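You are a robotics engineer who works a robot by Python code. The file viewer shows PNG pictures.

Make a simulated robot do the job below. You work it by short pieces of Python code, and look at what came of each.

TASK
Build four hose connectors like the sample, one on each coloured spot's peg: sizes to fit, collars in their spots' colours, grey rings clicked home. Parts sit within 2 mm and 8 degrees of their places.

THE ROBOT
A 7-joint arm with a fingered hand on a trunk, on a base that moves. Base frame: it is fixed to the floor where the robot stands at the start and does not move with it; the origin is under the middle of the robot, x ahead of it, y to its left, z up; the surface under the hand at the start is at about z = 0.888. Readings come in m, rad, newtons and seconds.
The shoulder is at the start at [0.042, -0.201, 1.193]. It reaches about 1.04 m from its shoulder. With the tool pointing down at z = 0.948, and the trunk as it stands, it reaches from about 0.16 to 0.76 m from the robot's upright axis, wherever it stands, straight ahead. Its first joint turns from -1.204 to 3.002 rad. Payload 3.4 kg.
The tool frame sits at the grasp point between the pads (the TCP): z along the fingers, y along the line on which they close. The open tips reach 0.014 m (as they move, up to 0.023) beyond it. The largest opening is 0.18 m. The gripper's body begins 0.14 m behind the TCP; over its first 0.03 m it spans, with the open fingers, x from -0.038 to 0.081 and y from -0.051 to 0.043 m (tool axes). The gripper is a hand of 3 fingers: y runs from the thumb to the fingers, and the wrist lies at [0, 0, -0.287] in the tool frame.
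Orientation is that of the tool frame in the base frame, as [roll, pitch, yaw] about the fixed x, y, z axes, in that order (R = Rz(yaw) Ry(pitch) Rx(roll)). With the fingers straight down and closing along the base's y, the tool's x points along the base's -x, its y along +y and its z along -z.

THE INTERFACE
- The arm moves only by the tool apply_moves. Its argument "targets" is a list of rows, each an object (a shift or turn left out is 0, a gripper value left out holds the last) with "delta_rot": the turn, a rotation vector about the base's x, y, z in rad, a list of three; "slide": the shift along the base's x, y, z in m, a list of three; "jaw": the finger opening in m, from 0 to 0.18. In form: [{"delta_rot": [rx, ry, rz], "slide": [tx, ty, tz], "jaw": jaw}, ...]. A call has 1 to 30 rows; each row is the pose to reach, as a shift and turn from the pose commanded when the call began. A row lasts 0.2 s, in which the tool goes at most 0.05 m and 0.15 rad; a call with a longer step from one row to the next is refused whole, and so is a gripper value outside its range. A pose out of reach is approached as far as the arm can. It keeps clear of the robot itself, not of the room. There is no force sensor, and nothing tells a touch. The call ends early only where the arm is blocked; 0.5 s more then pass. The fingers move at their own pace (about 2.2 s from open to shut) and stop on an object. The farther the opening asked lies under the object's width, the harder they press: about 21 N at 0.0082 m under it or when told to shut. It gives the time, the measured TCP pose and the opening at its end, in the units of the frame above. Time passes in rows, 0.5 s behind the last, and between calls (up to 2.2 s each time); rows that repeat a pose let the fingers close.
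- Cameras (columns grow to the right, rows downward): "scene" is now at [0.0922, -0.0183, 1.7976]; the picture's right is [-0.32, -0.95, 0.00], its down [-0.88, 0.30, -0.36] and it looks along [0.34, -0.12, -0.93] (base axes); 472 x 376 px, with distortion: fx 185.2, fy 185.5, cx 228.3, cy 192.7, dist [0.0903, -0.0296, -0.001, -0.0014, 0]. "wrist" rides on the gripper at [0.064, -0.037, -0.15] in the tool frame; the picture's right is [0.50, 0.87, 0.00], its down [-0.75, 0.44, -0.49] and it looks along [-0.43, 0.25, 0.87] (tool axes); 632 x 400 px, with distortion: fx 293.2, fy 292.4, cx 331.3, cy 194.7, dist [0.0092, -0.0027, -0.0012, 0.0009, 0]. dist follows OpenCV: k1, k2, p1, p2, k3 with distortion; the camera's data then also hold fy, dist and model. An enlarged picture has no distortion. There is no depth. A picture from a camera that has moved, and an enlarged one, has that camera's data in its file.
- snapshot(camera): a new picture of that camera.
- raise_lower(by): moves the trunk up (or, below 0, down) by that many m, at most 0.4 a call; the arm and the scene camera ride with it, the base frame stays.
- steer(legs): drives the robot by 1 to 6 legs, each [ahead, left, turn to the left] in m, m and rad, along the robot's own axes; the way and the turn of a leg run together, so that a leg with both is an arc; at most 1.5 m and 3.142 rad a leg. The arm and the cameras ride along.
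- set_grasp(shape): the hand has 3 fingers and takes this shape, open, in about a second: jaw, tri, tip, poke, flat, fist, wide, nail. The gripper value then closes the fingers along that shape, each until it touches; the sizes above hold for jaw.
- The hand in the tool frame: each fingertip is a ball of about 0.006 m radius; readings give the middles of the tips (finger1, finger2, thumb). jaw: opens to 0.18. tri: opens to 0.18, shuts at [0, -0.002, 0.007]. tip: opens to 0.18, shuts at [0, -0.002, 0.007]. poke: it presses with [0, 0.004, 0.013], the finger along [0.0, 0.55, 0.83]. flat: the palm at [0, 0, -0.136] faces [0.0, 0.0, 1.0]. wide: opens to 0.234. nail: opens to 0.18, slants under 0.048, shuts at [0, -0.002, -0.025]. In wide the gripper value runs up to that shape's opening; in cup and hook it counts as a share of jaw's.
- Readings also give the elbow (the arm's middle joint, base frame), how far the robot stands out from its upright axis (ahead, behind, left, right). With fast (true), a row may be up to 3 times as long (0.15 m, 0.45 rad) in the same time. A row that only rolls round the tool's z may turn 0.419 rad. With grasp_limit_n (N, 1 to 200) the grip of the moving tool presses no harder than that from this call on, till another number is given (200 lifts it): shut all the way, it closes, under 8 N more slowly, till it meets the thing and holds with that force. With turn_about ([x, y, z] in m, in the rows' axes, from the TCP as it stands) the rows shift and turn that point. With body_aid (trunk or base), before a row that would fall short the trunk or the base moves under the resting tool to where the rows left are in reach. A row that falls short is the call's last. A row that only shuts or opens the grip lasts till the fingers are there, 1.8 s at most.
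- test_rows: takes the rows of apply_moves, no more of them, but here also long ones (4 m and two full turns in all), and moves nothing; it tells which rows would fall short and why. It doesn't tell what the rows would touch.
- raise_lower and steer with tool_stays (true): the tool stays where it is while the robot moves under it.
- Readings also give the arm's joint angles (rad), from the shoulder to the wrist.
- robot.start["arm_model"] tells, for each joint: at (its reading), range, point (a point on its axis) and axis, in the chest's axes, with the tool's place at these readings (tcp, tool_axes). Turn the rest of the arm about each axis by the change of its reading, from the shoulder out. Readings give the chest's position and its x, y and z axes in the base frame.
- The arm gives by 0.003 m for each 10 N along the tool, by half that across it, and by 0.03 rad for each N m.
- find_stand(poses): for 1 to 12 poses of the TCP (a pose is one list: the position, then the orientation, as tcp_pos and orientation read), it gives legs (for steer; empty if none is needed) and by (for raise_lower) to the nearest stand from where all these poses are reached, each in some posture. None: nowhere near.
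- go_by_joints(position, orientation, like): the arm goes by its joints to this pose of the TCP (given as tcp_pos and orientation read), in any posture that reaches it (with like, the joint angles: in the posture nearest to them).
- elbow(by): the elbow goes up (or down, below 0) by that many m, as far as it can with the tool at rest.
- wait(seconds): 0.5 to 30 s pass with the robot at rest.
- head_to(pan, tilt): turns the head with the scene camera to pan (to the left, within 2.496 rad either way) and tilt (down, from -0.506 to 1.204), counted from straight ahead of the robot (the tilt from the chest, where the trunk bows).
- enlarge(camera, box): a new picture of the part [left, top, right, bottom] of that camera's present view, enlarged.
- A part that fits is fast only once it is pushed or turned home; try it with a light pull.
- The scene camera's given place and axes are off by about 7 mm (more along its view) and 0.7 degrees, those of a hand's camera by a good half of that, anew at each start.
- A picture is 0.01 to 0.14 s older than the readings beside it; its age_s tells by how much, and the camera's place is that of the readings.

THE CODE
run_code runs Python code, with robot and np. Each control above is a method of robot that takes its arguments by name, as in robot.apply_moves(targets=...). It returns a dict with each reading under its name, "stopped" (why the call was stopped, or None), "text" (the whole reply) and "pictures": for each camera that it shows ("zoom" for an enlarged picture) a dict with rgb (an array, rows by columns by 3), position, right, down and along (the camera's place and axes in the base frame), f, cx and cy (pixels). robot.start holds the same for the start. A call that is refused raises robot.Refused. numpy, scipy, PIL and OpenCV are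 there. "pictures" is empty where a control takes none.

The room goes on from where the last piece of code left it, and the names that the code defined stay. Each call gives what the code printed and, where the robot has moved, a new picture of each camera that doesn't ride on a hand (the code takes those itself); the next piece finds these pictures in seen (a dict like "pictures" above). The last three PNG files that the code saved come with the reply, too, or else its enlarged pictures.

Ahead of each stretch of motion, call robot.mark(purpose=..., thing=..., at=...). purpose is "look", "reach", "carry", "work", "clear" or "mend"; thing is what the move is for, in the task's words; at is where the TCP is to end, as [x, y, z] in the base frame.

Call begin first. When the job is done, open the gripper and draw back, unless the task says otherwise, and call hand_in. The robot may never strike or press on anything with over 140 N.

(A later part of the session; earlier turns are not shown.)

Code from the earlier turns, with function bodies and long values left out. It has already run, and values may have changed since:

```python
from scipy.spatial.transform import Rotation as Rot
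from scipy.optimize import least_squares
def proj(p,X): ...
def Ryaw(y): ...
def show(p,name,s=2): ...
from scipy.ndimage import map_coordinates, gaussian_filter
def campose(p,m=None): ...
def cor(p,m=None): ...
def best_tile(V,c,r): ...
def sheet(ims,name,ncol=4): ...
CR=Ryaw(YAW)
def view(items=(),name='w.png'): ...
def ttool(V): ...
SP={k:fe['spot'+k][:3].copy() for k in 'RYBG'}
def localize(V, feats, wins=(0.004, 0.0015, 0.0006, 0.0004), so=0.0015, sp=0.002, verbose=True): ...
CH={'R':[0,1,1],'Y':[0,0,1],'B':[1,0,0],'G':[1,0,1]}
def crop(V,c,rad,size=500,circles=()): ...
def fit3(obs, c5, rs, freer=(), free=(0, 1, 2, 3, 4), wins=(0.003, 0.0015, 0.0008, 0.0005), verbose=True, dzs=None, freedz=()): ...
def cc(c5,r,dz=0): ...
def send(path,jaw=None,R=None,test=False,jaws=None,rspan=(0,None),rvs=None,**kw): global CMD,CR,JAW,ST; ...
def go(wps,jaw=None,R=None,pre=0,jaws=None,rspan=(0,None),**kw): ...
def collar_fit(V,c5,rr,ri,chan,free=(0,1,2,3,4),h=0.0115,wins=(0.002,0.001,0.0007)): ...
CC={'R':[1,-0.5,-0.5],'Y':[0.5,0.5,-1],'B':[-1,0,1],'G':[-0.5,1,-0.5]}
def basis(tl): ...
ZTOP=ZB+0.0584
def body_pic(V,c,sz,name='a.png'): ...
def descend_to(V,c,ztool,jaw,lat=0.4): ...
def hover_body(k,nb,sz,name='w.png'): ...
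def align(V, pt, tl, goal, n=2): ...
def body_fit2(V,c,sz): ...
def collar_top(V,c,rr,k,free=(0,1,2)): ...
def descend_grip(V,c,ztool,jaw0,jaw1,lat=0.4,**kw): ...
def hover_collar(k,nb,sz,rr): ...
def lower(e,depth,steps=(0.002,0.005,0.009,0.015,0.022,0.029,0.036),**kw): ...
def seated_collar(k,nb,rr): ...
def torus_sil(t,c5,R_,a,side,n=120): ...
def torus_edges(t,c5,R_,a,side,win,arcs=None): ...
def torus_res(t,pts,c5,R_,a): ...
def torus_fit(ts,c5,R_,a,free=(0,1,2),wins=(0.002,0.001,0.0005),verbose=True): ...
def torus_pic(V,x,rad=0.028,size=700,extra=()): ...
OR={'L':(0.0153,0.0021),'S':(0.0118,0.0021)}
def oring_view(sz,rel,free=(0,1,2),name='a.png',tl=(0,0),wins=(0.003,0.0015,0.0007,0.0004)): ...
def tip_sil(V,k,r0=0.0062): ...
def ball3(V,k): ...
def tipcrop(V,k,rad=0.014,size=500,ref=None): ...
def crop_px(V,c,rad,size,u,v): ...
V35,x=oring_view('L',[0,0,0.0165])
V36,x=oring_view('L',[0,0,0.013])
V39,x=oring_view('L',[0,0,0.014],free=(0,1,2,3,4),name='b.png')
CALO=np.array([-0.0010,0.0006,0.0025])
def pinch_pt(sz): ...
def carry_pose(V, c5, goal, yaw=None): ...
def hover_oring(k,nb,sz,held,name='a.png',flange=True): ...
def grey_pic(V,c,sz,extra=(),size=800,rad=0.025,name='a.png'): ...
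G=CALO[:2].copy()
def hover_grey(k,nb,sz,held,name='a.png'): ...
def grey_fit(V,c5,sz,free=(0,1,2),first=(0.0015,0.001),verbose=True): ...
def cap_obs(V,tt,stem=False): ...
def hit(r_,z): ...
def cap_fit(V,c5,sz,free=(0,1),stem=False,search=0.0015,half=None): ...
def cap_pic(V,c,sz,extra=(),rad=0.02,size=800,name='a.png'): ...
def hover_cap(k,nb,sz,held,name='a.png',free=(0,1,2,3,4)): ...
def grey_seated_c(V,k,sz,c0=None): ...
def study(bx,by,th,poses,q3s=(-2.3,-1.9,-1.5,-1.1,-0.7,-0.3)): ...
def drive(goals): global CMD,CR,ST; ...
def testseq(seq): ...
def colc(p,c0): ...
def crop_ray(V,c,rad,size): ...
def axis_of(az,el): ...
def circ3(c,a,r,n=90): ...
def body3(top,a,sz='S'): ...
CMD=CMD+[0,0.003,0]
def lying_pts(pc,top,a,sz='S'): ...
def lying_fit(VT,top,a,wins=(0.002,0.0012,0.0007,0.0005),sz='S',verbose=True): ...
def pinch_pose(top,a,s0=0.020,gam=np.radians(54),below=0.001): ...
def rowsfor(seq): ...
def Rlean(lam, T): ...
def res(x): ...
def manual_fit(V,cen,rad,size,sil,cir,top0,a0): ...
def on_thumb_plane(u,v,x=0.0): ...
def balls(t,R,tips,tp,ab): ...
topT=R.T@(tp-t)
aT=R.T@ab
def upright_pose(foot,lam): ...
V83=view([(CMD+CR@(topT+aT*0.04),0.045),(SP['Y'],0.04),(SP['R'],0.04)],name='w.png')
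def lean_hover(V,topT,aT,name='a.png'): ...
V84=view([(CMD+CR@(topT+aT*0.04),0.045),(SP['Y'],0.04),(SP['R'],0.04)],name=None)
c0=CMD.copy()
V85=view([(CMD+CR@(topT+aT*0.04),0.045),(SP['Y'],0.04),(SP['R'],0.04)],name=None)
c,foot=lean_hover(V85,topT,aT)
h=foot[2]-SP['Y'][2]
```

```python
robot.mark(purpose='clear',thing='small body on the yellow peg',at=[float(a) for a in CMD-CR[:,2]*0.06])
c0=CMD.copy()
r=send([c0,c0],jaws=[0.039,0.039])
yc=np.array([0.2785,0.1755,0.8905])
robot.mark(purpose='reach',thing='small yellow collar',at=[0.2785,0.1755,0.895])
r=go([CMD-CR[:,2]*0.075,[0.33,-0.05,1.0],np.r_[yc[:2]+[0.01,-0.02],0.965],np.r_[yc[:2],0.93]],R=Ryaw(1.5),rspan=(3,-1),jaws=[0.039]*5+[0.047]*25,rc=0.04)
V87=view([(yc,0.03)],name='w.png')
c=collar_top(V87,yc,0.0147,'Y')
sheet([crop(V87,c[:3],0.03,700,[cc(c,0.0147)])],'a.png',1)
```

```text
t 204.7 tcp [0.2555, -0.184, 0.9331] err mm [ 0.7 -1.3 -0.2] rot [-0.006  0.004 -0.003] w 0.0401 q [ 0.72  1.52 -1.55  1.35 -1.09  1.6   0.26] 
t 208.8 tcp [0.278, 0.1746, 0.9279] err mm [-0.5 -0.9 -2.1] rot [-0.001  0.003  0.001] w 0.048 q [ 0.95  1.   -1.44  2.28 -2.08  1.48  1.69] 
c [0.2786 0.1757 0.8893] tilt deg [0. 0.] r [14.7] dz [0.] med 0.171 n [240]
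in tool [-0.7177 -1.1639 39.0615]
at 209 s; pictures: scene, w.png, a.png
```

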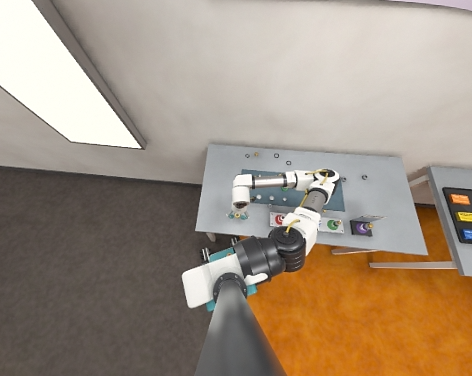

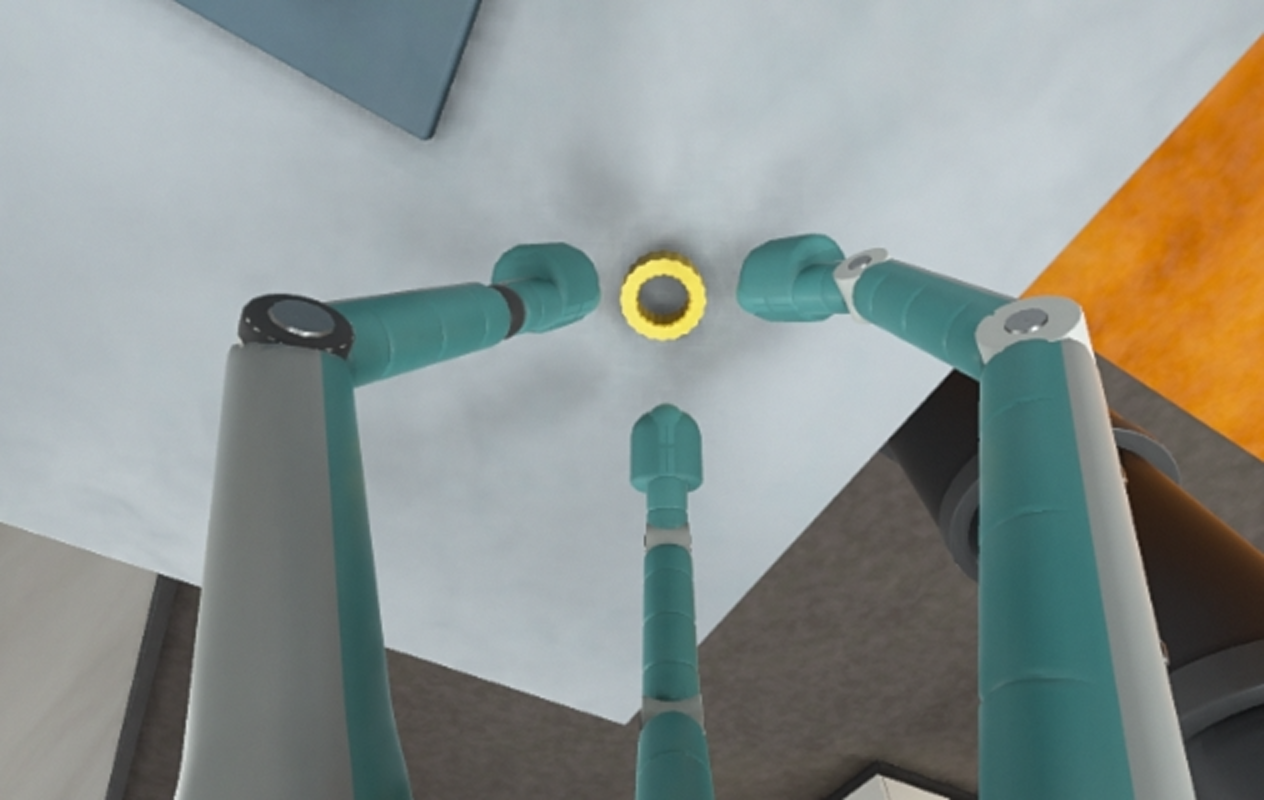

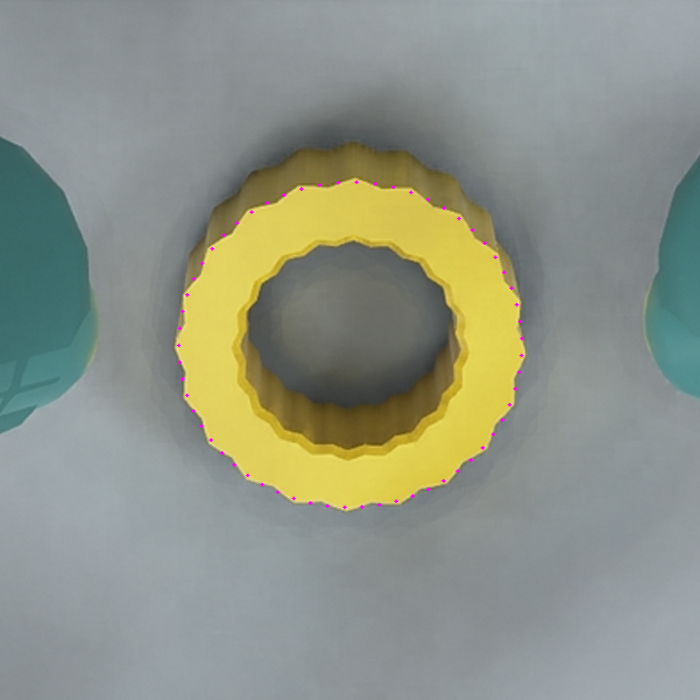

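```python
r=descend_grip(V87,c,0.0052,0.047,0.0234)
print(r['fingertips'])
V88=view([(CMD+[0,0,-0.005],0.03)],name=None); t,R=ttool(V88)
c=collar_fit(V88,np.r_[t+R@np.r_[G,0.005],0,0],0.0147,0.0,CC['Y'])
held=R.T@(c[:3]-t)
assert np.abs(held-[-0.001,0,0.005]).max()<0.003 and np.abs(c[3:]).max()<0.06
c[3:]=c[3:]*0.5
tg,Rn=carry_pose(V88,c,np.r_[SP['Y'][:2],ZTOP+0.006+0.0115],yaw=1.3)
robot.mark(purpose='carry',thing='small yellow collar to the yellow peg',at=[float(a) for a in tg-[0,0,0.035]])
r=go([CMD+[0.005,-0.005,0.07],[0.315,-0.02,1.005],tg+[0.012,0.02,0.018],tg],R=Rn,rc=0.05)
V89,c,e=hover_collar('Y','R','S',0.0147)
```

```text
t 211.5 tcp [0.2813, 0.1742, 0.894] err mm [ 1.2 -0.9 -2.1] rot [ 0.     0.002 -0.002] w 0.0295 q [ 0.9   0.99 -1.46  2.22 -2.14  1.43  1.66] 
[[0.0151, 0.0084, 0.0062], [-0.0163, 0.0098, 0.0071], [-0.0005, -0.0178, 0.0054]]
c [0.2801 0.1784 0.8889] tilt deg [-2.3 -0.4] r [14.7] dz [  0.  -11.5] med 0.169 n [169, 78]
in tool [-2.2062  1.0153  4.8341] axis in tool deg [0.4719 2.4201]
t 215.0 tcp [0.2479, -0.1837, 0.9793] err mm [ 2.  -1.1 -0.2] rot [ 0.003  0.005 -0.002] w 0.0293 q [ 0.93  2.13 -1.67  2.18 -1.65  0.87  0.67] 
dpose [-0.93 -1.78 -0.34 -0.72  0.36 -0.16] sd [0.34 0.3  0.32 1.41 1.45 0.77] [(108, 0.046), (55, 0.053)]
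tool [ 0.2476 -0.1847  0.9784] cmd [ 0.2459 -0.1826  0.9795] [ 0.0052  0.0036 -0.003 ]
c [ 0.2475 -0.182   0.9731] tilt deg [-0.   0.1] r [14.7] dz [  0.  -11.5] med 0.169 n [166, 78]
in tool [-2.5065  0.7048  5.3452] axis in tool deg [-0.0797  1.5792]
flange-peg [-0.614  -0.3876]
tube-peg [-0.7822 -0.5453]
collar bottom - tube top [ 2.8608 -1.3495  4.3756]
at 215 s; pictures: scene, a.png
```

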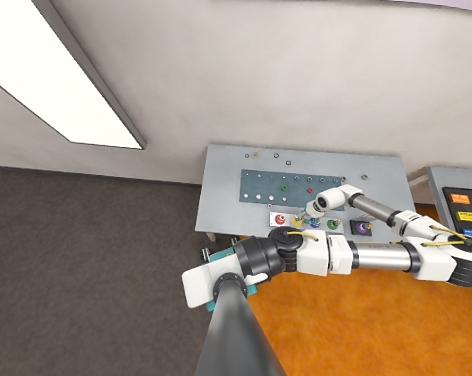

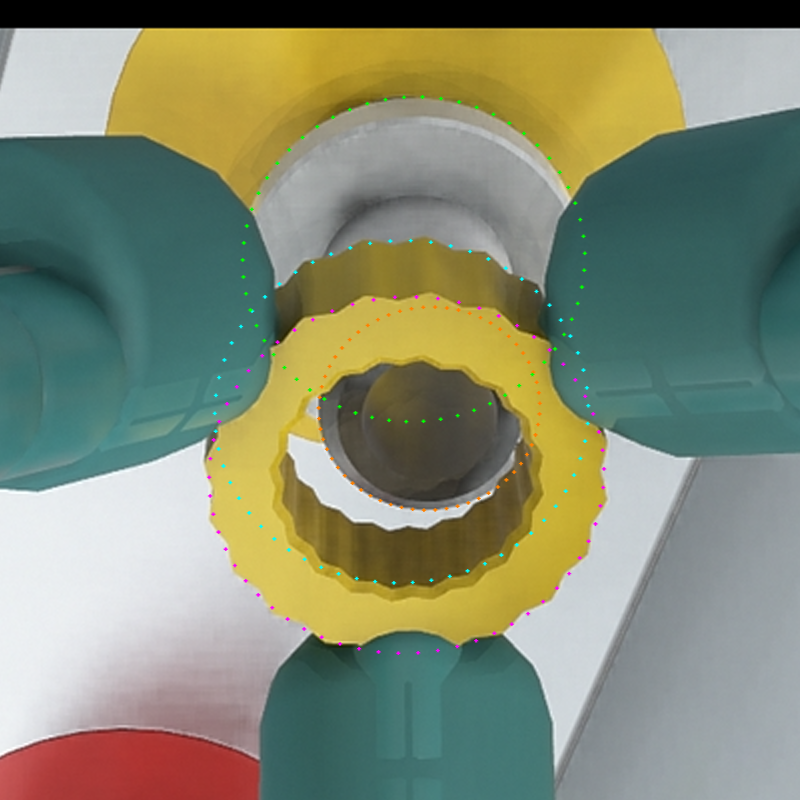

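```python
t,R=ttool(V89); held=R.T@(c[:3]-t)
r=send([CMD+[-e[0]*0.8,-e[1]*0.8,-0.0008],CMD+[-e[0],-e[1],-0.0023]])
V90,c,e=hover_collar('Y','R','S',0.0147)
if np.hypot(*e[:2])<0.0009:
    r=lower(e,e[2]+0.0291-0.0005,steps=(0.002,0.005,0.010,0.017,0.024))
    V91=seated_collar('Y','R',0.0147)
```

```text
t 216.2 tcp [0.2431, -0.1825, 0.9772] err mm [ 0.  -1.3 -0. ] rot [ 0.003  0.006 -0.   ] w 0.0293 q [ 0.92  2.14 -1.67  2.2  -1.66  0.87  0.68] 
dpose [ 0.15 -2.63 -1.2  -0.8   0.25  0.05] sd [0.33 0.29 0.3  1.38 1.43 0.72] [(115, 0.046), (64, 0.049)]
tool [ 0.2437 -0.1829  0.9769] cmd [ 0.2431 -0.1812  0.9772] [ 0.0038  0.0056 -0.0019]
c [ 0.2436 -0.1805  0.9718] tilt deg [-0.1 -0.1] r [14.7] dz [  0.  -11.5] med 0.164 n [166, 75]
in tool [-2.3361  0.6066  5.1246] axis in tool deg [0.2129 1.7569]
flange-peg [-0.561 -0.361]
tube-peg [-0.6109 -0.4843]
collar bottom - tube top [-1.1504  0.1571  3.0782]
at 216 s; pictures: scene, a.png
```

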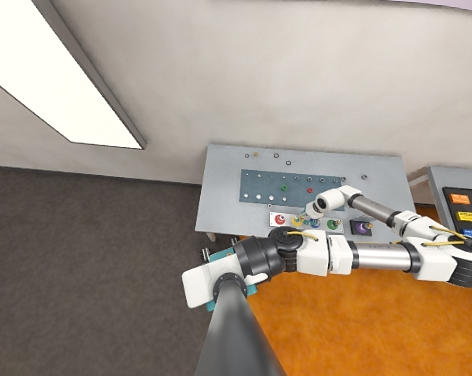

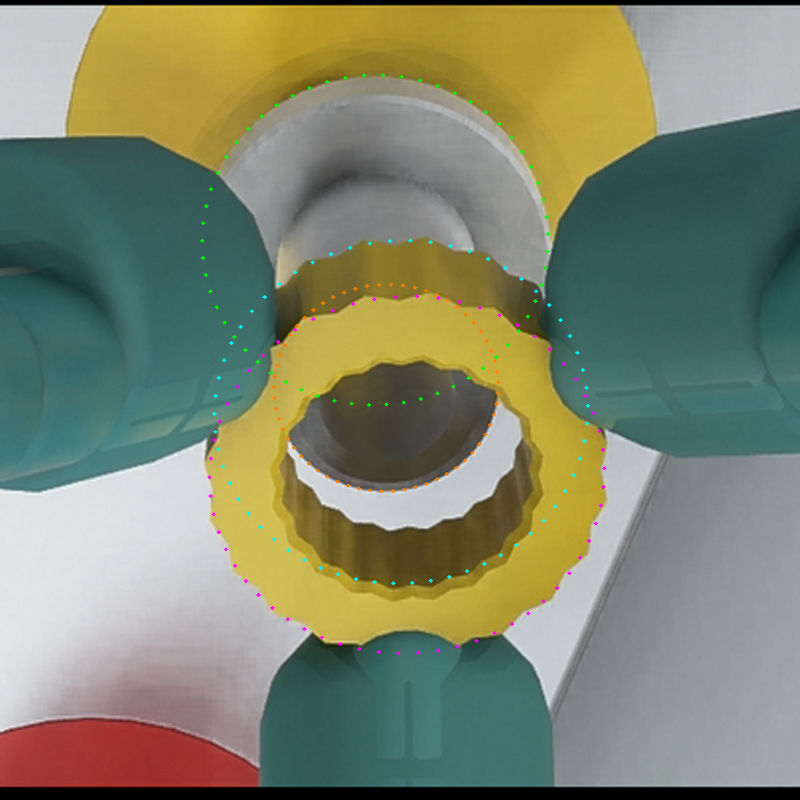

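```python
r=lower(e*0.85,e[2]+0.0291-0.0005,steps=(0.002,0.005,0.010,0.017,0.024))
V91=seated_collar('Y','R',0.0147)
```

```text
t 218.3 tcp [0.2451, -0.1821, 0.9466] err mm [ 1.1 -0.8  1.1] rot [ 0.004  0.005 -0.   ] w 0.0281 q [ 0.91  2.06 -1.73  2.15 -1.72  0.8   0.73] 
dpose [ 0.86 -2.   -1.07 -0.62  0.05  0.48] sd [0.29 0.25 0.31 1.41 1.41 0.78] [(86, 0.045), (70, 0.047)]
tool [ 0.2447 -0.1832  0.9457] cmd [ 0.244  -0.1813  0.9455] [ 0.0037  0.0075 -0.0027]
c [ 0.245  -0.1813  0.9409] tilt deg [ 2.8 -1. ] r [14.7] dz [  0.  -11.5] med 0.17 n [110, 80]
in tool [-1.946   0.1226  4.8326] axis in tool deg [ 0.3629 -1.2019]
collar bottom - flange top [-0.9943 -0.9371  1.3344]
at 218 s; pictures: scene, a.png
```

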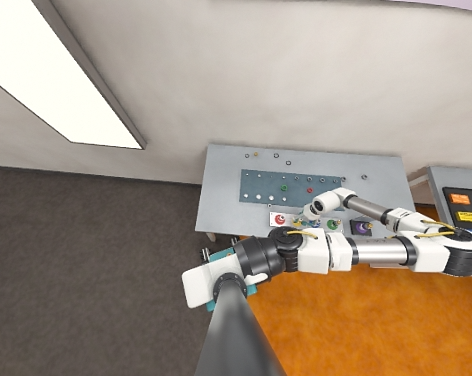

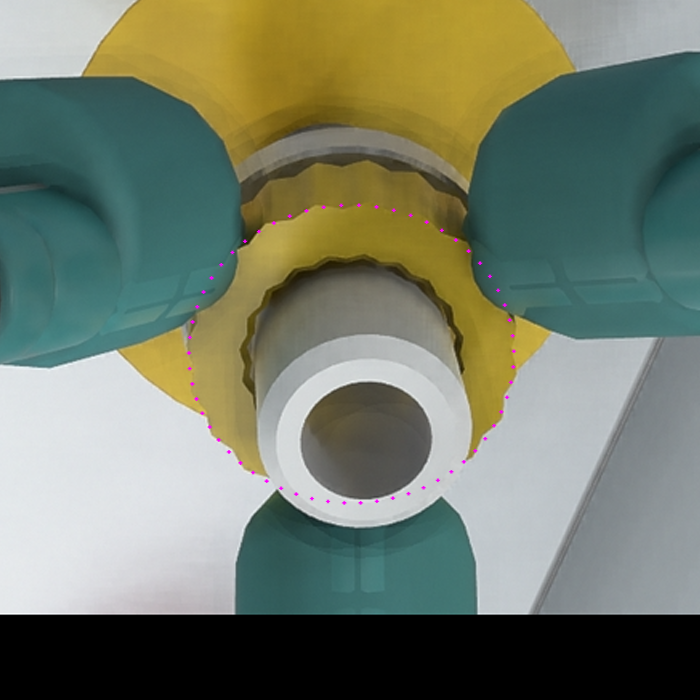

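```python
robot.mark(purpose='clear',thing='small yellow collar',at=[float(a) for a in np.r_[CMD[:2],1.0]])
c0=CMD.copy()
r=send([c0-[0,0,0.0005],c0],jaws=[0.044,0.044])
V92=view([(np.r_[SP['Y'][:2],0.94],0.03)],name=None)
sheet([crop(V92,np.r_[SP['Y'][:2],0.94],0.03,600)],'b.png',1)
o1=np.array([0.7056,0.1075,0.8805])
robot.mark(purpose='reach',thing='small O-ring',at=[0.7056,0.1075,0.895])
PSI=0.707
r=go([CMD+[0,0,0.06],[0.45,-0.06,1.01],np.r_[o1[:2]-[0.02,0.01],0.96],np.r_[o1[:2],0.925]],R=Ryaw(PSI),rspan=(2,-1),jaws=[0.044]*4+[0.037]*26,rc=0.04)
V93,x=oring_view('S',CR.T@(o1-CMD),wins=(0.005,0.002,0.0007,0.0004)); show(V93['full'],'w.png')
```

```text
t 219.8 tcp [0.245, -0.1821, 0.9461] err mm [ 1.  -0.8  0.6] rot [ 0.004  0.005 -0.   ] w 0.0425 q [ 0.91  2.06 -1.73  2.15 -1.72  0.8   0.73] 
t 224.6 tcp [0.7068, 0.1063, 0.9221] err mm [ 1.2 -1.2 -2.9] rot [ 0.002 -0.002 -0.003] w 0.0364 q [ 1.17  0.71 -1.25  0.81 -1.83  1.39  1.28] 
c [0.7044 0.1067 0.8798] tilt [0. 0.] R,a [11.8  2.1] med 0.05 [115, 99]
in tool [ 2.4649  0.8558 43.5913] tool [0.7066 0.1074 0.9234]
at 225 s; pictures: scene, b.png, a.png, w.png
```

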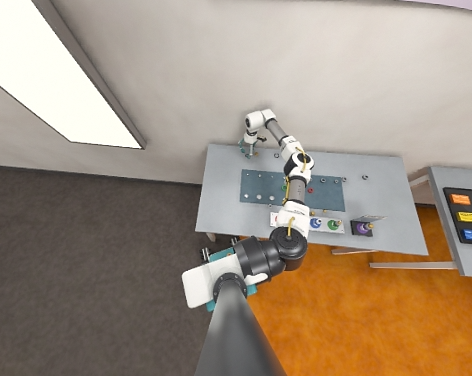

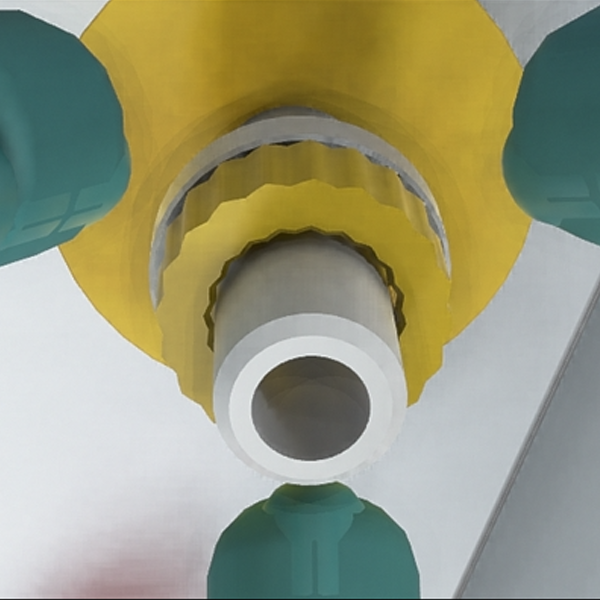

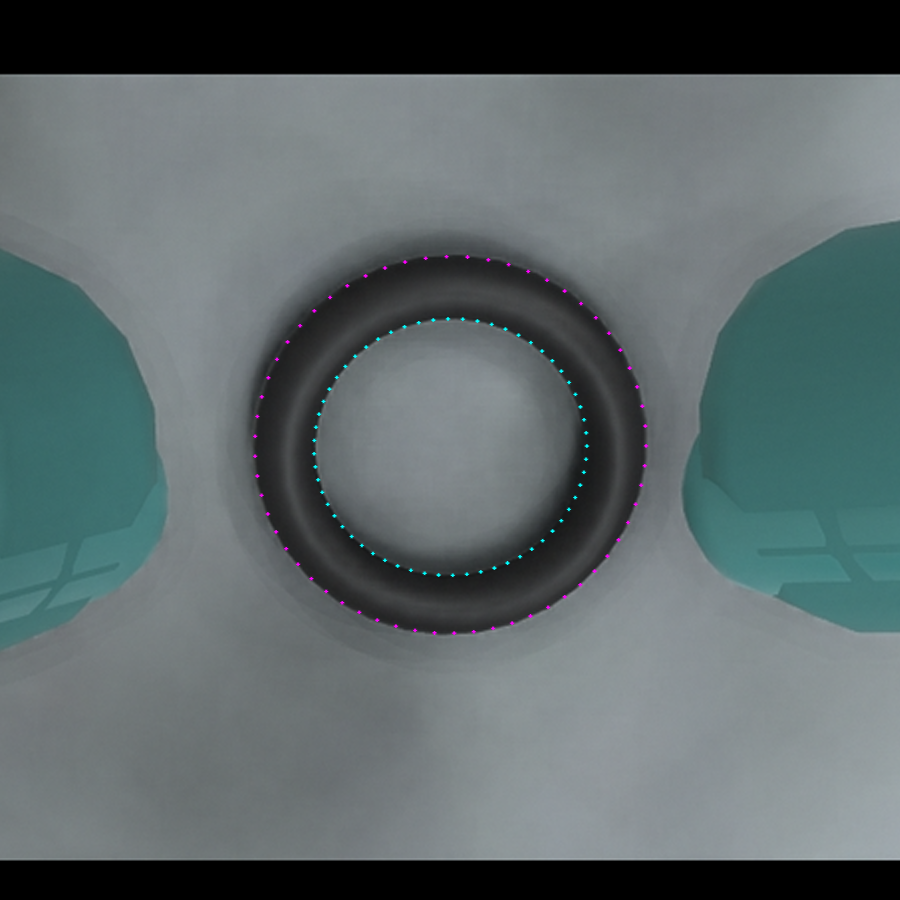

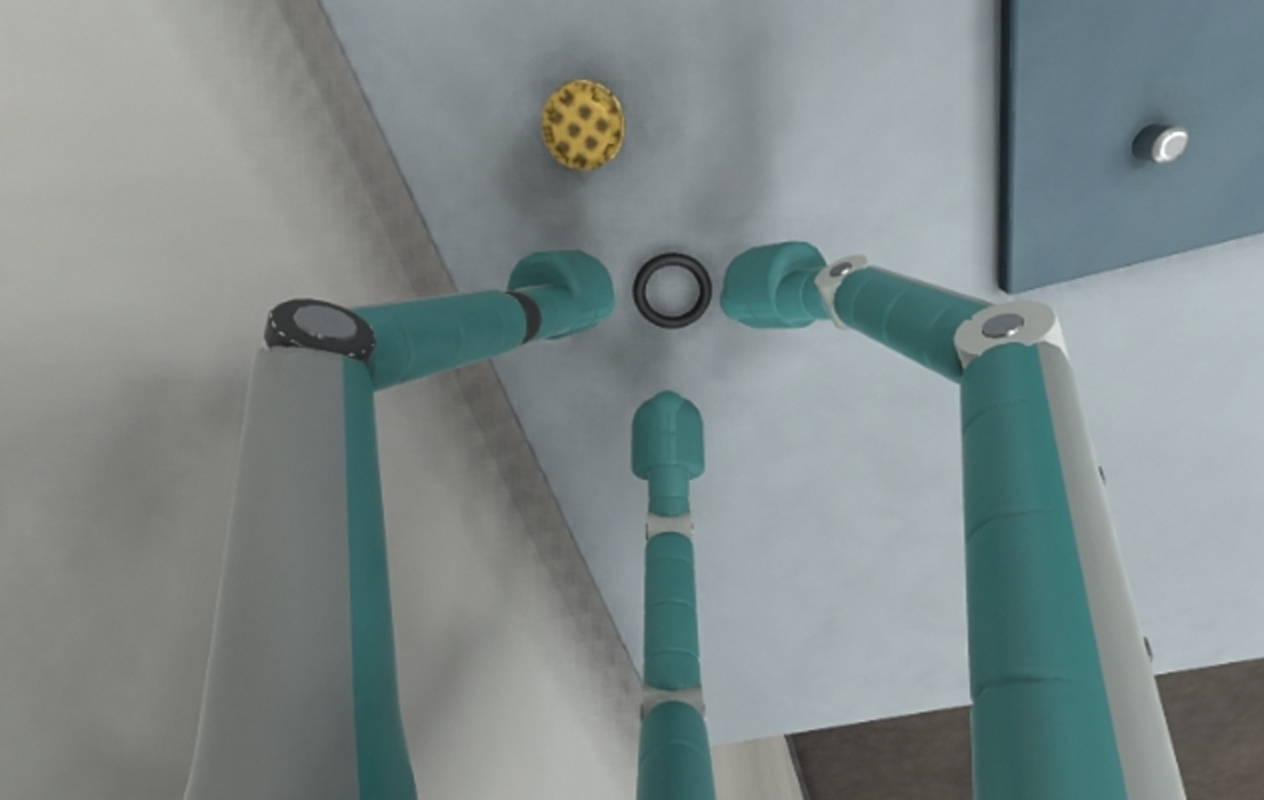

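```python
for v in (V35,V36,V39):
    t,R=ttool(v); xx=torus_fit([v['tiles'][0]],np.r_[0.651,-0.1735,0.880,0,0],*OR['L'],free=(0,1,2),wins=(0.003,0.0015,0.0007,0.0004),verbose=False); print(R.T@(xx[:3]-t)*1000,v['cmd'][2])
r=descend_grip(V93,x,0.0152,0.037,0.028)
print(r['fingertips'])
V94,x=oring_view('S',np.r_[G,0.015],wins=(0.002,0.001,0.0007,0.0004))
```

```text
[-0.2735  0.5091 17.5366] 0.897
[ 0.3791 -0.2758 14.222 ] 0.889
[-0.8867 -1.1188 14.2542] 0.8928
t 227.0 tcp [0.7033, 0.1031, 0.8956] err mm [ 0.4 -2.5 -1. ] rot [ 0.002 -0.002 -0.003] w 0.0289 q [ 1.13  0.7  -1.25  0.78 -1.83  1.35  1.26] 
[[0.0183, 0.0102, 0.007], [-0.0182, 0.01, 0.0078], [-0.0002, -0.0226, 0.0076]]
c [0.7041 0.1026 0.8879] tilt [0. 0.] R,a [11.8  2.1] med 0.132 [23, 41]
in tool [ 0.1526 -2.9639  9.1919] tool [0.7023 0.1049 0.8971]
at 227 s; pictures: scene, a.png
```

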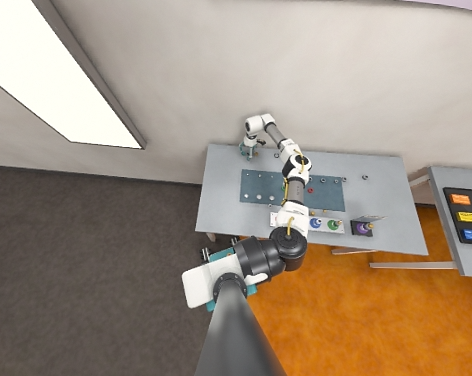

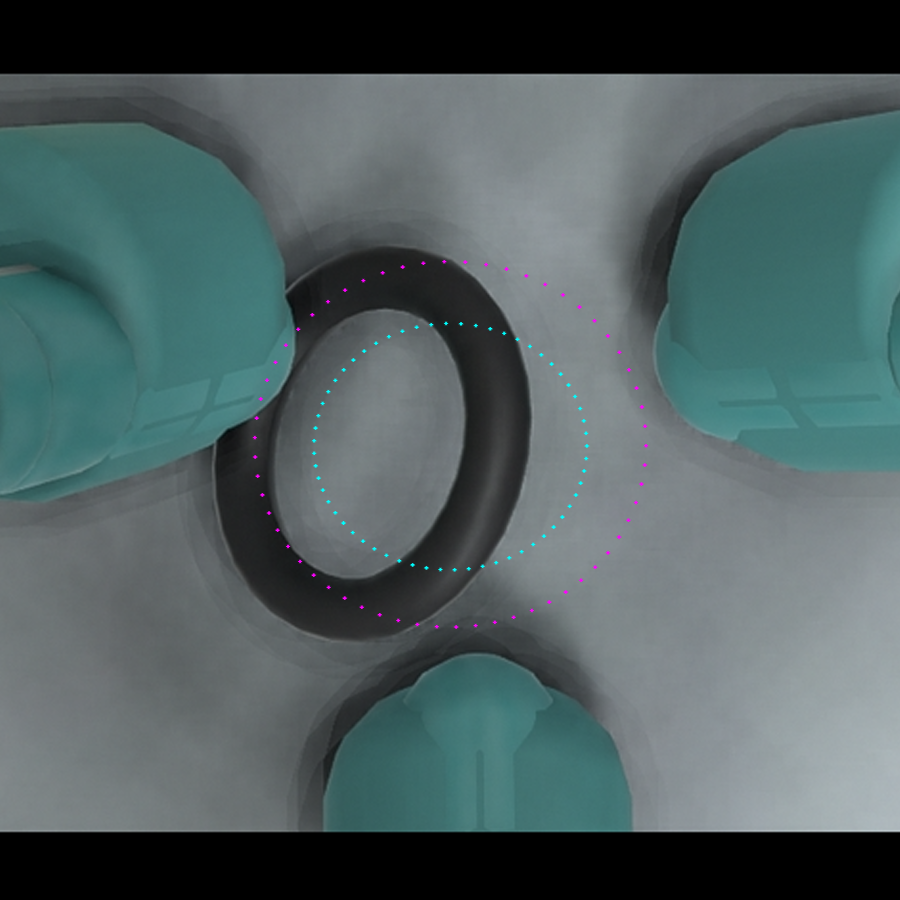

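```python
def Rthumb(psi,up):
    # hand tilted about the finger line so that the thumb is 'up' rad higher (below 0: lower)
    R0_=Ryaw(psi); return R0_@Rot.from_rotvec([up,0,0]).as_matrix()
print((Rthumb(PSI,0.15)@np.array([0,-1,0]))[2])
RDG=Rthumb(PSI,-0.07)
thumbT=np.array([0,-0.0207,0.007])+CALO
guess=np.array([0.7044,0.1067,0.880])+0.005*np.array([np.cos(PSI-np.pi/2),np.sin(PSI-np.pi/2),0])
tgt=guess+[0,0,0.0043+0.014]-RDG@thumbT
robot.mark(purpose='mend',thing='small O-ring (tipped up by the thumb)',at=[float(a) for a in tgt])
r=go([CMD+[0,0,0.016],tgt+[0,0,0.004]],R=RDG,rspan=(2,None),vmax=0.008,acc=0.004,rc=0.006)
print(r['fingertips'])
V95=view([(guess,0.035)],name=None)
sheet([crop(V95,guess,0.035,900,[(guess,0.0139)])],'a.png',1)
```

```text
0.1494381324735991
t 229.0 tcp [0.6953, 0.1156, 0.9132] err mm [ 1.  -1.4  0. ] rot [ 0.006  0.003 -0.002] w 0.0279 q [ 1.14  0.7  -1.22  0.78 -1.77  1.4   1.24] 
[[0.0183, 0.0102, 0.007], [-0.0182, 0.01, 0.0078], [0.0, -0.0198, 0.0069]]
at 229 s; pictures: scene, a.png
```

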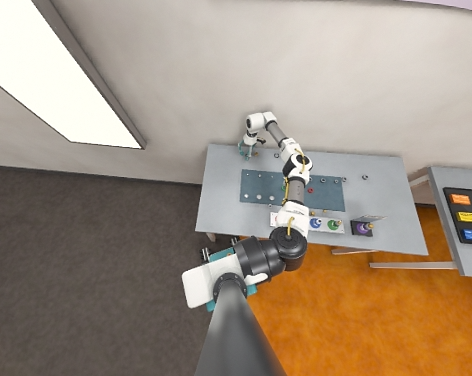

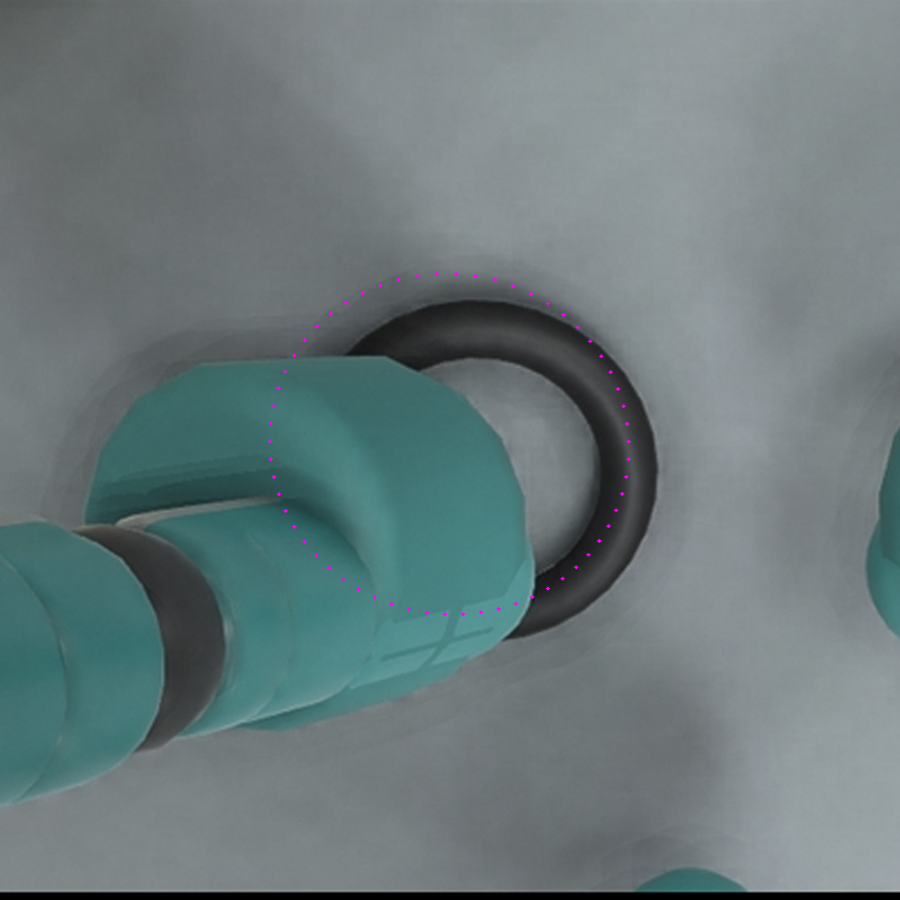

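```python
def ring_fit(V,c0,sz,freez=True,wins=(0.004,0.002,0.001)):
    tt=V['tiles'][0]
    x=torus_fit([tt],np.r_[c0,0,0],*OR[sz],free=(0,1),wins=wins,verbose=False)
    x=torus_fit([tt],x[:5],*OR[sz],free=(0,1,2) if freez else (0,1),wins=(0.001,0.0006,0.0004))
    return x
def thumb_rel(V,x):
    t,R=ttool(V); b=t+R@(np.array(V['st']['fingertips'][2])+CALO); d=b-x[:3]
    print('thumb - ring centre',np.round(d*1000,1),'clearance',round((d[2]-0.0048)*1000,1)); return d
x=ring_fit(V95,guess+[-0.001,0.003,0],'S'); d=thumb_rel(V95,x)
x2=ring_fit(V95,x[:3]*[1,1,0]+[0,0,0.8798],'S',freez=False); d2=thumb_rel(V95,x2)
sheet([torus_pic(V95,x,0.032,800)],'a.png',1)
```

```text
c [0.7064 0.1055 0.8804] tilt [0. 0.] R,a [11.8  2.1] med 0.039 [71, 56]
thumb - ring centre [ 0.9 -2.  22. ] clearance 17.2
c [0.7064 0.1057 0.8798] tilt [0. 0.] R,a [11.8  2.1] med 0.045 [71, 56]
thumb - ring centre [ 0.9 -2.2 22.6] clearance 17.8
at 229 s; pictures: a.png
```

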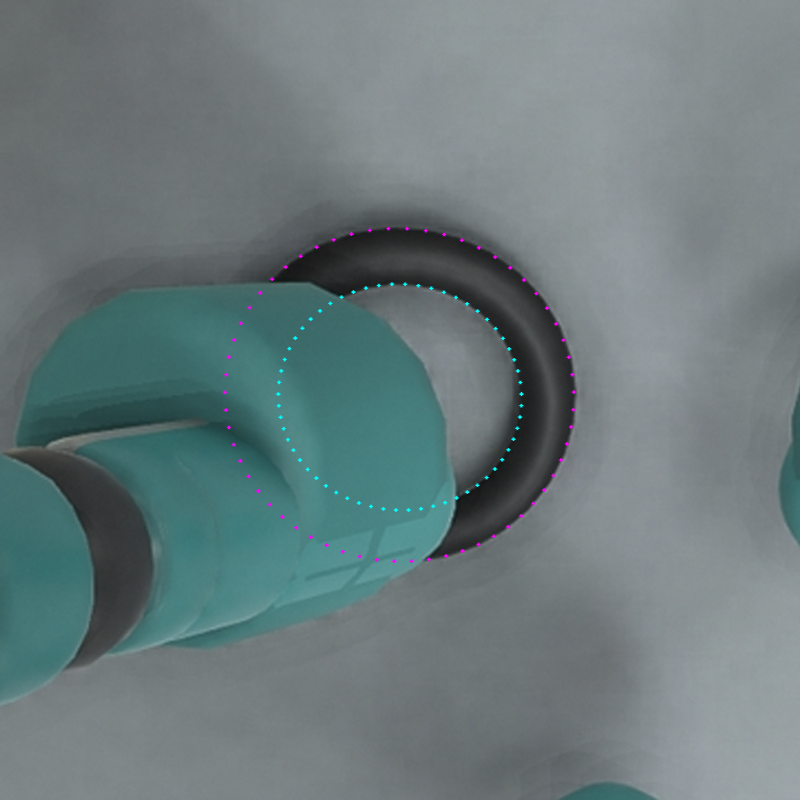

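```python
t,R=ttool(V94); best=None
for az in np.radians([130,150,170,190]):
  for tl in (0.5,0.8):
    u=np.array([np.cos(az),np.sin(az)])
    c0=np.r_[np.array([0.7064,0.1056])-u*0.003,0.880+0.0118*np.sin(np.arctan(tl)),-u*tl]
    try:
        xx=torus_fit([V94['tiles'][0]],c0,*OR['S'],free=(0,1,2,3,4),wins=(0.004,0.003,0.002,0.001,0.0005),verbose=False)
        n=sum(len(torus_edges(V94['tiles'][0],xx[:5],xx[5],xx[6],sd,0.0003)) for sd in (1,-1))
        if best is None or n>best[0]: best=(n,xx)
    except Exception as ex: pass
xx=best[1]; print(best[0],xx,np.degrees(np.arctan(np.hypot(*xx[3:5]))),np.degrees(np.arctan2(xx[4],xx[3])))
X=cc(xx[:5],0.0118); low=X[X[:,2].argmin()]; print('low',low,'tool',t)
for f in V94['st']['fingertips']:
    b=t+R@(np.array(f)+CALO); dd=np.linalg.norm(X-b,axis=1); print(b,dd.min()*1000,X[dd.argmin()])
sheet([torus_pic(V94,xx,0.032,800)],'a.png',1)
```

```text
212 [ 0.7093  0.0994  0.8896  0.7062 -1.0585  0.0118  0.0021] 51.83736798880675 -56.29034557650959
low [0.7137 0.0936 0.8803] tool [0.7023 0.1049 0.8971]
[0.6821 0.102  0.8876] 18.588181227473196 [0.6987 0.0955 0.893 ]
[0.7101 0.1254 0.887 ] 19.568669072931975 [0.7145 0.1083 0.8953]
[0.7174 0.0889 0.887 ] 8.975275160040384 [0.7147 0.0943 0.8804]
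at 229 s; pictures: a.png
```

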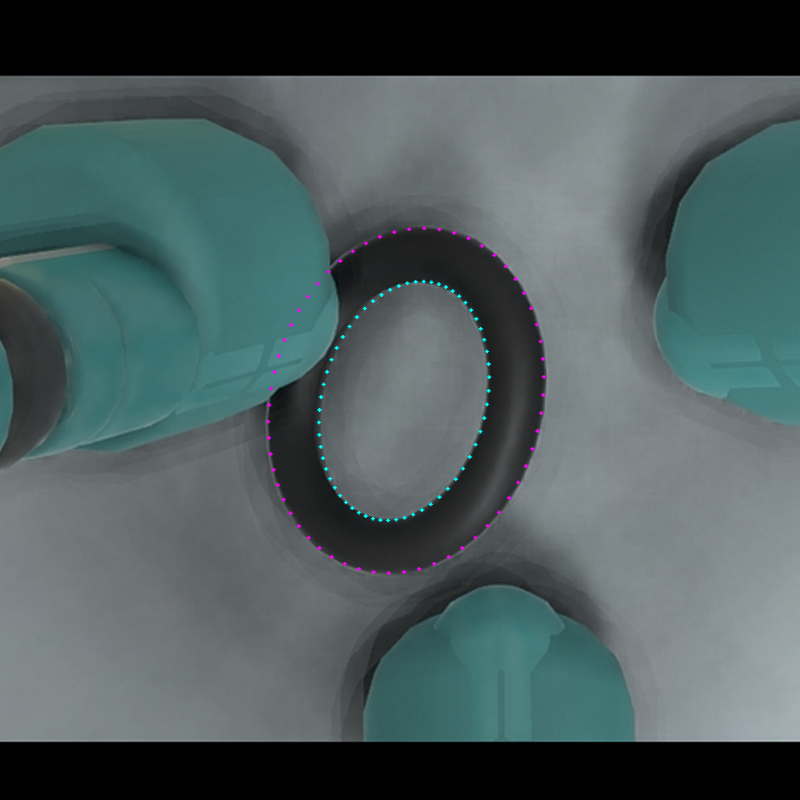

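```python
robot.mark(purpose='reach',thing='small O-ring',at=[float(a) for a in CMD+[-0.001,0.002,-0.017]])
dd=np.array([-0.0009,0.0021,-0.0168])
r=send([CMD+dd*[0.6,0.6,0.2],CMD+dd*[1,1,0.55],CMD+dd*[1,1,0.85],CMD+dd])
V96=view([(x[:3],0.035)],name=None)
x=ring_fit(V96,x[:3],'S',wins=(0.002,0.001)); d=thumb_rel(V96,x)
sheet([torus_pic(V96,x,0.032,800)],'a.png',1)
```

```text
t 230.2 tcp [0.6947, 0.1179, 0.896] err mm [ 1.3 -1.2 -0.4] rot [ 0.006  0.003 -0.002] w 0.0279 q [ 1.12  0.68 -1.22  0.74 -1.77  1.37  1.23] 
c [0.7066 0.1054 0.8802] tilt [0. 0.] R,a [11.8  2.1] med 0.04 [71, 45]
thumb - ring centre [0.1 0.2 5.1] clearance 0.3
at 230 s; pictures: scene, a.png
```

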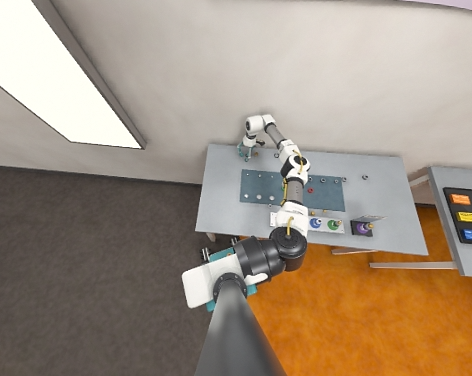

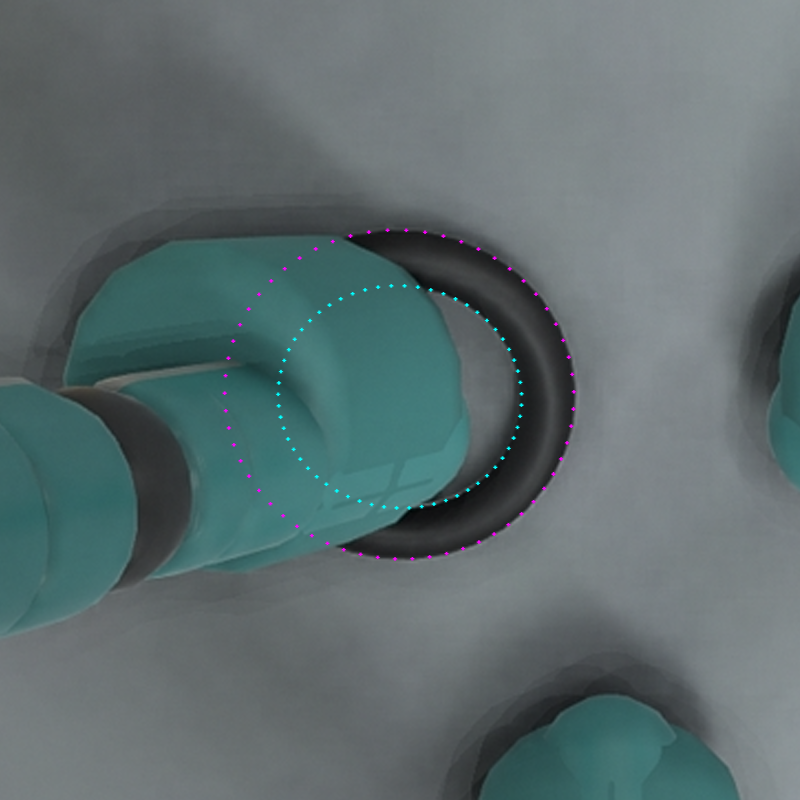

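```python
off=np.r_[(x[:3]+d-CMD)[:2],0]; print(off)
COR=np.array([0.183,0.423,0]); DG=np.array([np.cos(np.radians(-49.5)),np.sin(np.radians(-49.5)),0])
z0=CMD[2]
def W(p,dz): return np.r_[np.array(p)[:2]-off[:2],z0+dz]
robot.mark(purpose='carry',thing='small O-ring, slid to the table corner to be pinched',at=[float(a) for a in W(COR+DG*0.012,0.001)])
r=go([W((0.66,0.215),0.0006),W(COR+DG*0.13,0.001),W(COR+DG*0.07,0.001)],vmax=0.028,acc=0.008,rc=0.06)
rc_=COR+DG*0.0745+[0,0,0.880]
V97=view([(rc_,0.035),(COR+[0,0,0.878],0.05)],name='w.png')
x=ring_fit(V97,rc_,'S'); d=thumb_rel(V97,x)
sheet([torus_pic(V97,x,0.032,800)],'a.png',1)
```

```text
[ 0.0133 -0.0136  0.    ]
t 236.3 tcp [0.2148, 0.3813, 0.8996] err mm [-0.3 -2.   2.2] rot [-0.     0.001 -0.006] w 0.0277 q [ 0.91  0.4  -1.45  1.97 -2.17  1.59  2.72] 
c [0.2332 0.3621 0.88  ] tilt [0. 0.] R,a [11.8  2.1] med 0.025 [52, 21]
thumb - ring centre [-7.4  8.2  8.7] clearance 3.9
at 236 s; pictures: scene, w.png, a.png
```

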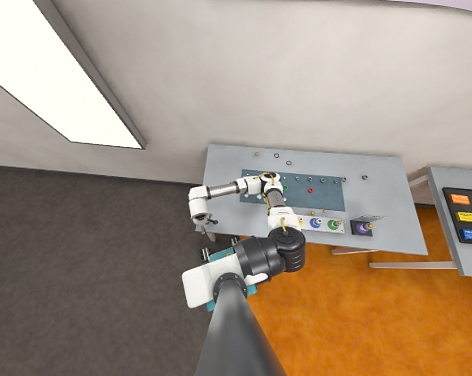

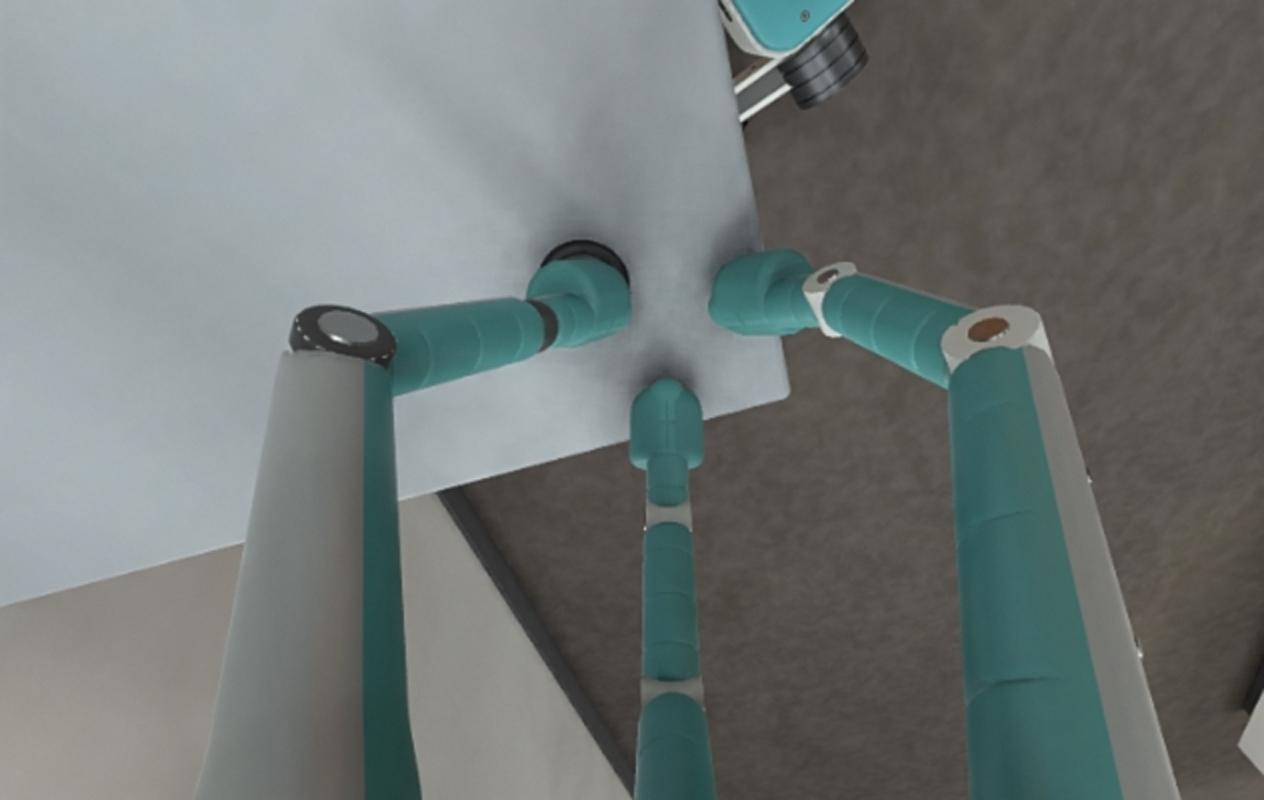

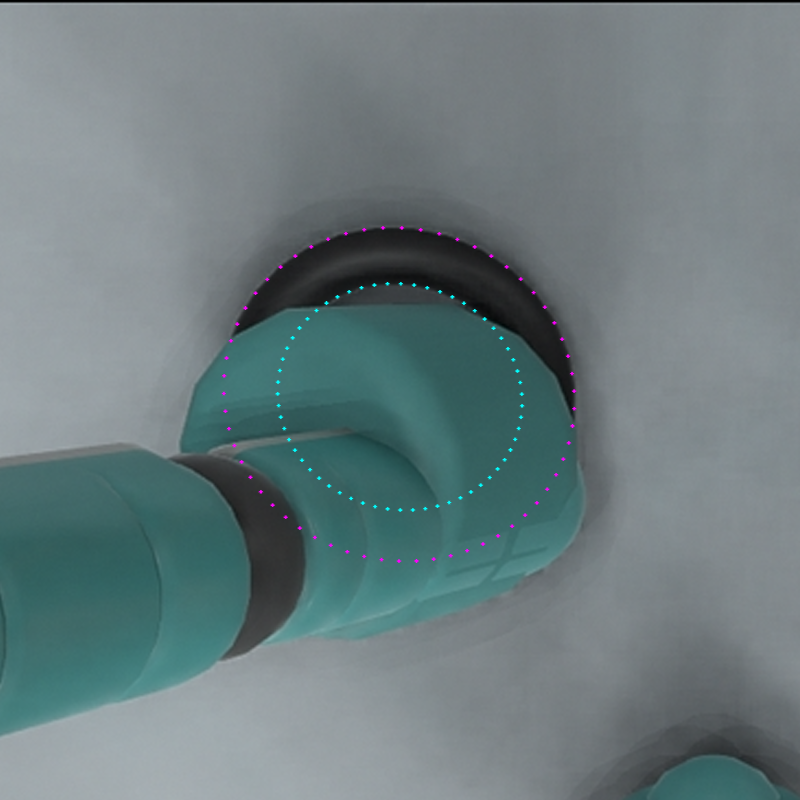

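```python
def corner_fit(V,c0,ang0=np.radians(-4.5),zt=0.878,L=0.11,verbose=True):
    c0=np.array(c0[:2],float); ang=ang0
    for w in (0.006,0.002):
        pts=[[],[]]
        for k in (0,1):
            u=np.array([np.cos(ang),np.sin(ang)]) if k==0 else np.array([np.sin(ang),-np.cos(ang)])
            n=np.array([-np.sin(ang),np.cos(ang)]) if k==0 else np.array([-np.cos(ang),-np.sin(ang)])
            for s in np.arange(0.006,L,0.0015):
                p=c0+u*s; ss=np.linspace(-w,w,81); X=np.c_[p+ss[:,None]*n,np.full(81,zt)]
                for t_ in V['tiles'][::-1]+[V['full']]:
                    uv=proj(cor(t_),X); H,W_=t_['rgb'].shape[:2]
                    if (uv[:,0]>2).all() and (uv[:,0]<W_-3).all() and (uv[:,1]>2).all() and (uv[:,1]<H-3).all(): break
                else: continue
                if 'sm' not in t_: t_['sm']=gaussian_filter(t_['rgb'].astype(np.float32),(0.7,0.7,0))
                pr=np.stack([map_coordinates(t_['sm'][...,j],[uv[:,1],uv[:,0]],order=1) for j in range(3)],1)
                if (pr[:,1]>1.25*pr[:,0]).any(): continue
                b=pr[:,2]
                if b[:8].mean()-b[-8:].mean()<25 or pr[:8,2].mean()<pr[:8,0].mean(): continue
                g=b[:-4]-b[4:]; i=g.argmax()
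                if 0<i<len(g)-1: pts[k].append(p+ss[i+2]*n)
        A,B=np.array(pts[0]),np.array(pts[1])
        def res(y):
            n0=np.array([-np.sin(y[2]),np.cos(y[2])]); n1=np.array([-np.cos(y[2]),-np.sin(y[2])])
            return np.r_[(A-y[:2])@n0,(B-y[:2])@n1,(y[2]-ang0)*0.02]
        s=least_squares(res,np.r_[c0,ang],loss='cauchy',f_scale=0.0003,x_scale=[1e-3,1e-3,0.02]); c0=s.x[:2]; ang=s.x[2]
    if verbose: print('corner',c0,'ang',round(np.degrees(ang),2),len(A),len(B),'med',round(float(np.median(np.abs(s.fun)))*1e3,2))
    return np.r_[c0,zt],ang
cn,ang=corner_fit(V97,COR)
def edge_pts(cn,ang): 
    s=np.arange(0,0.08,0.002)[:,None]; return [np.vstack([cn+s*[np.cos(ang),np.sin(ang),0],cn+s*[np.sin(ang),-np.cos(ang),0]])]
print(ttool(V97)[0],CMD)
sheet([crop(V97,cn,0.02,800,edge_pts(cn,ang))],'a.png',1)
```

```text
corner [0.1826 0.4272] ang -4.28 52 40 med 0.06
[0.2145 0.3824 0.8989] [0.2151 0.3833 0.8974]
at 236 s; pictures: a.png
```

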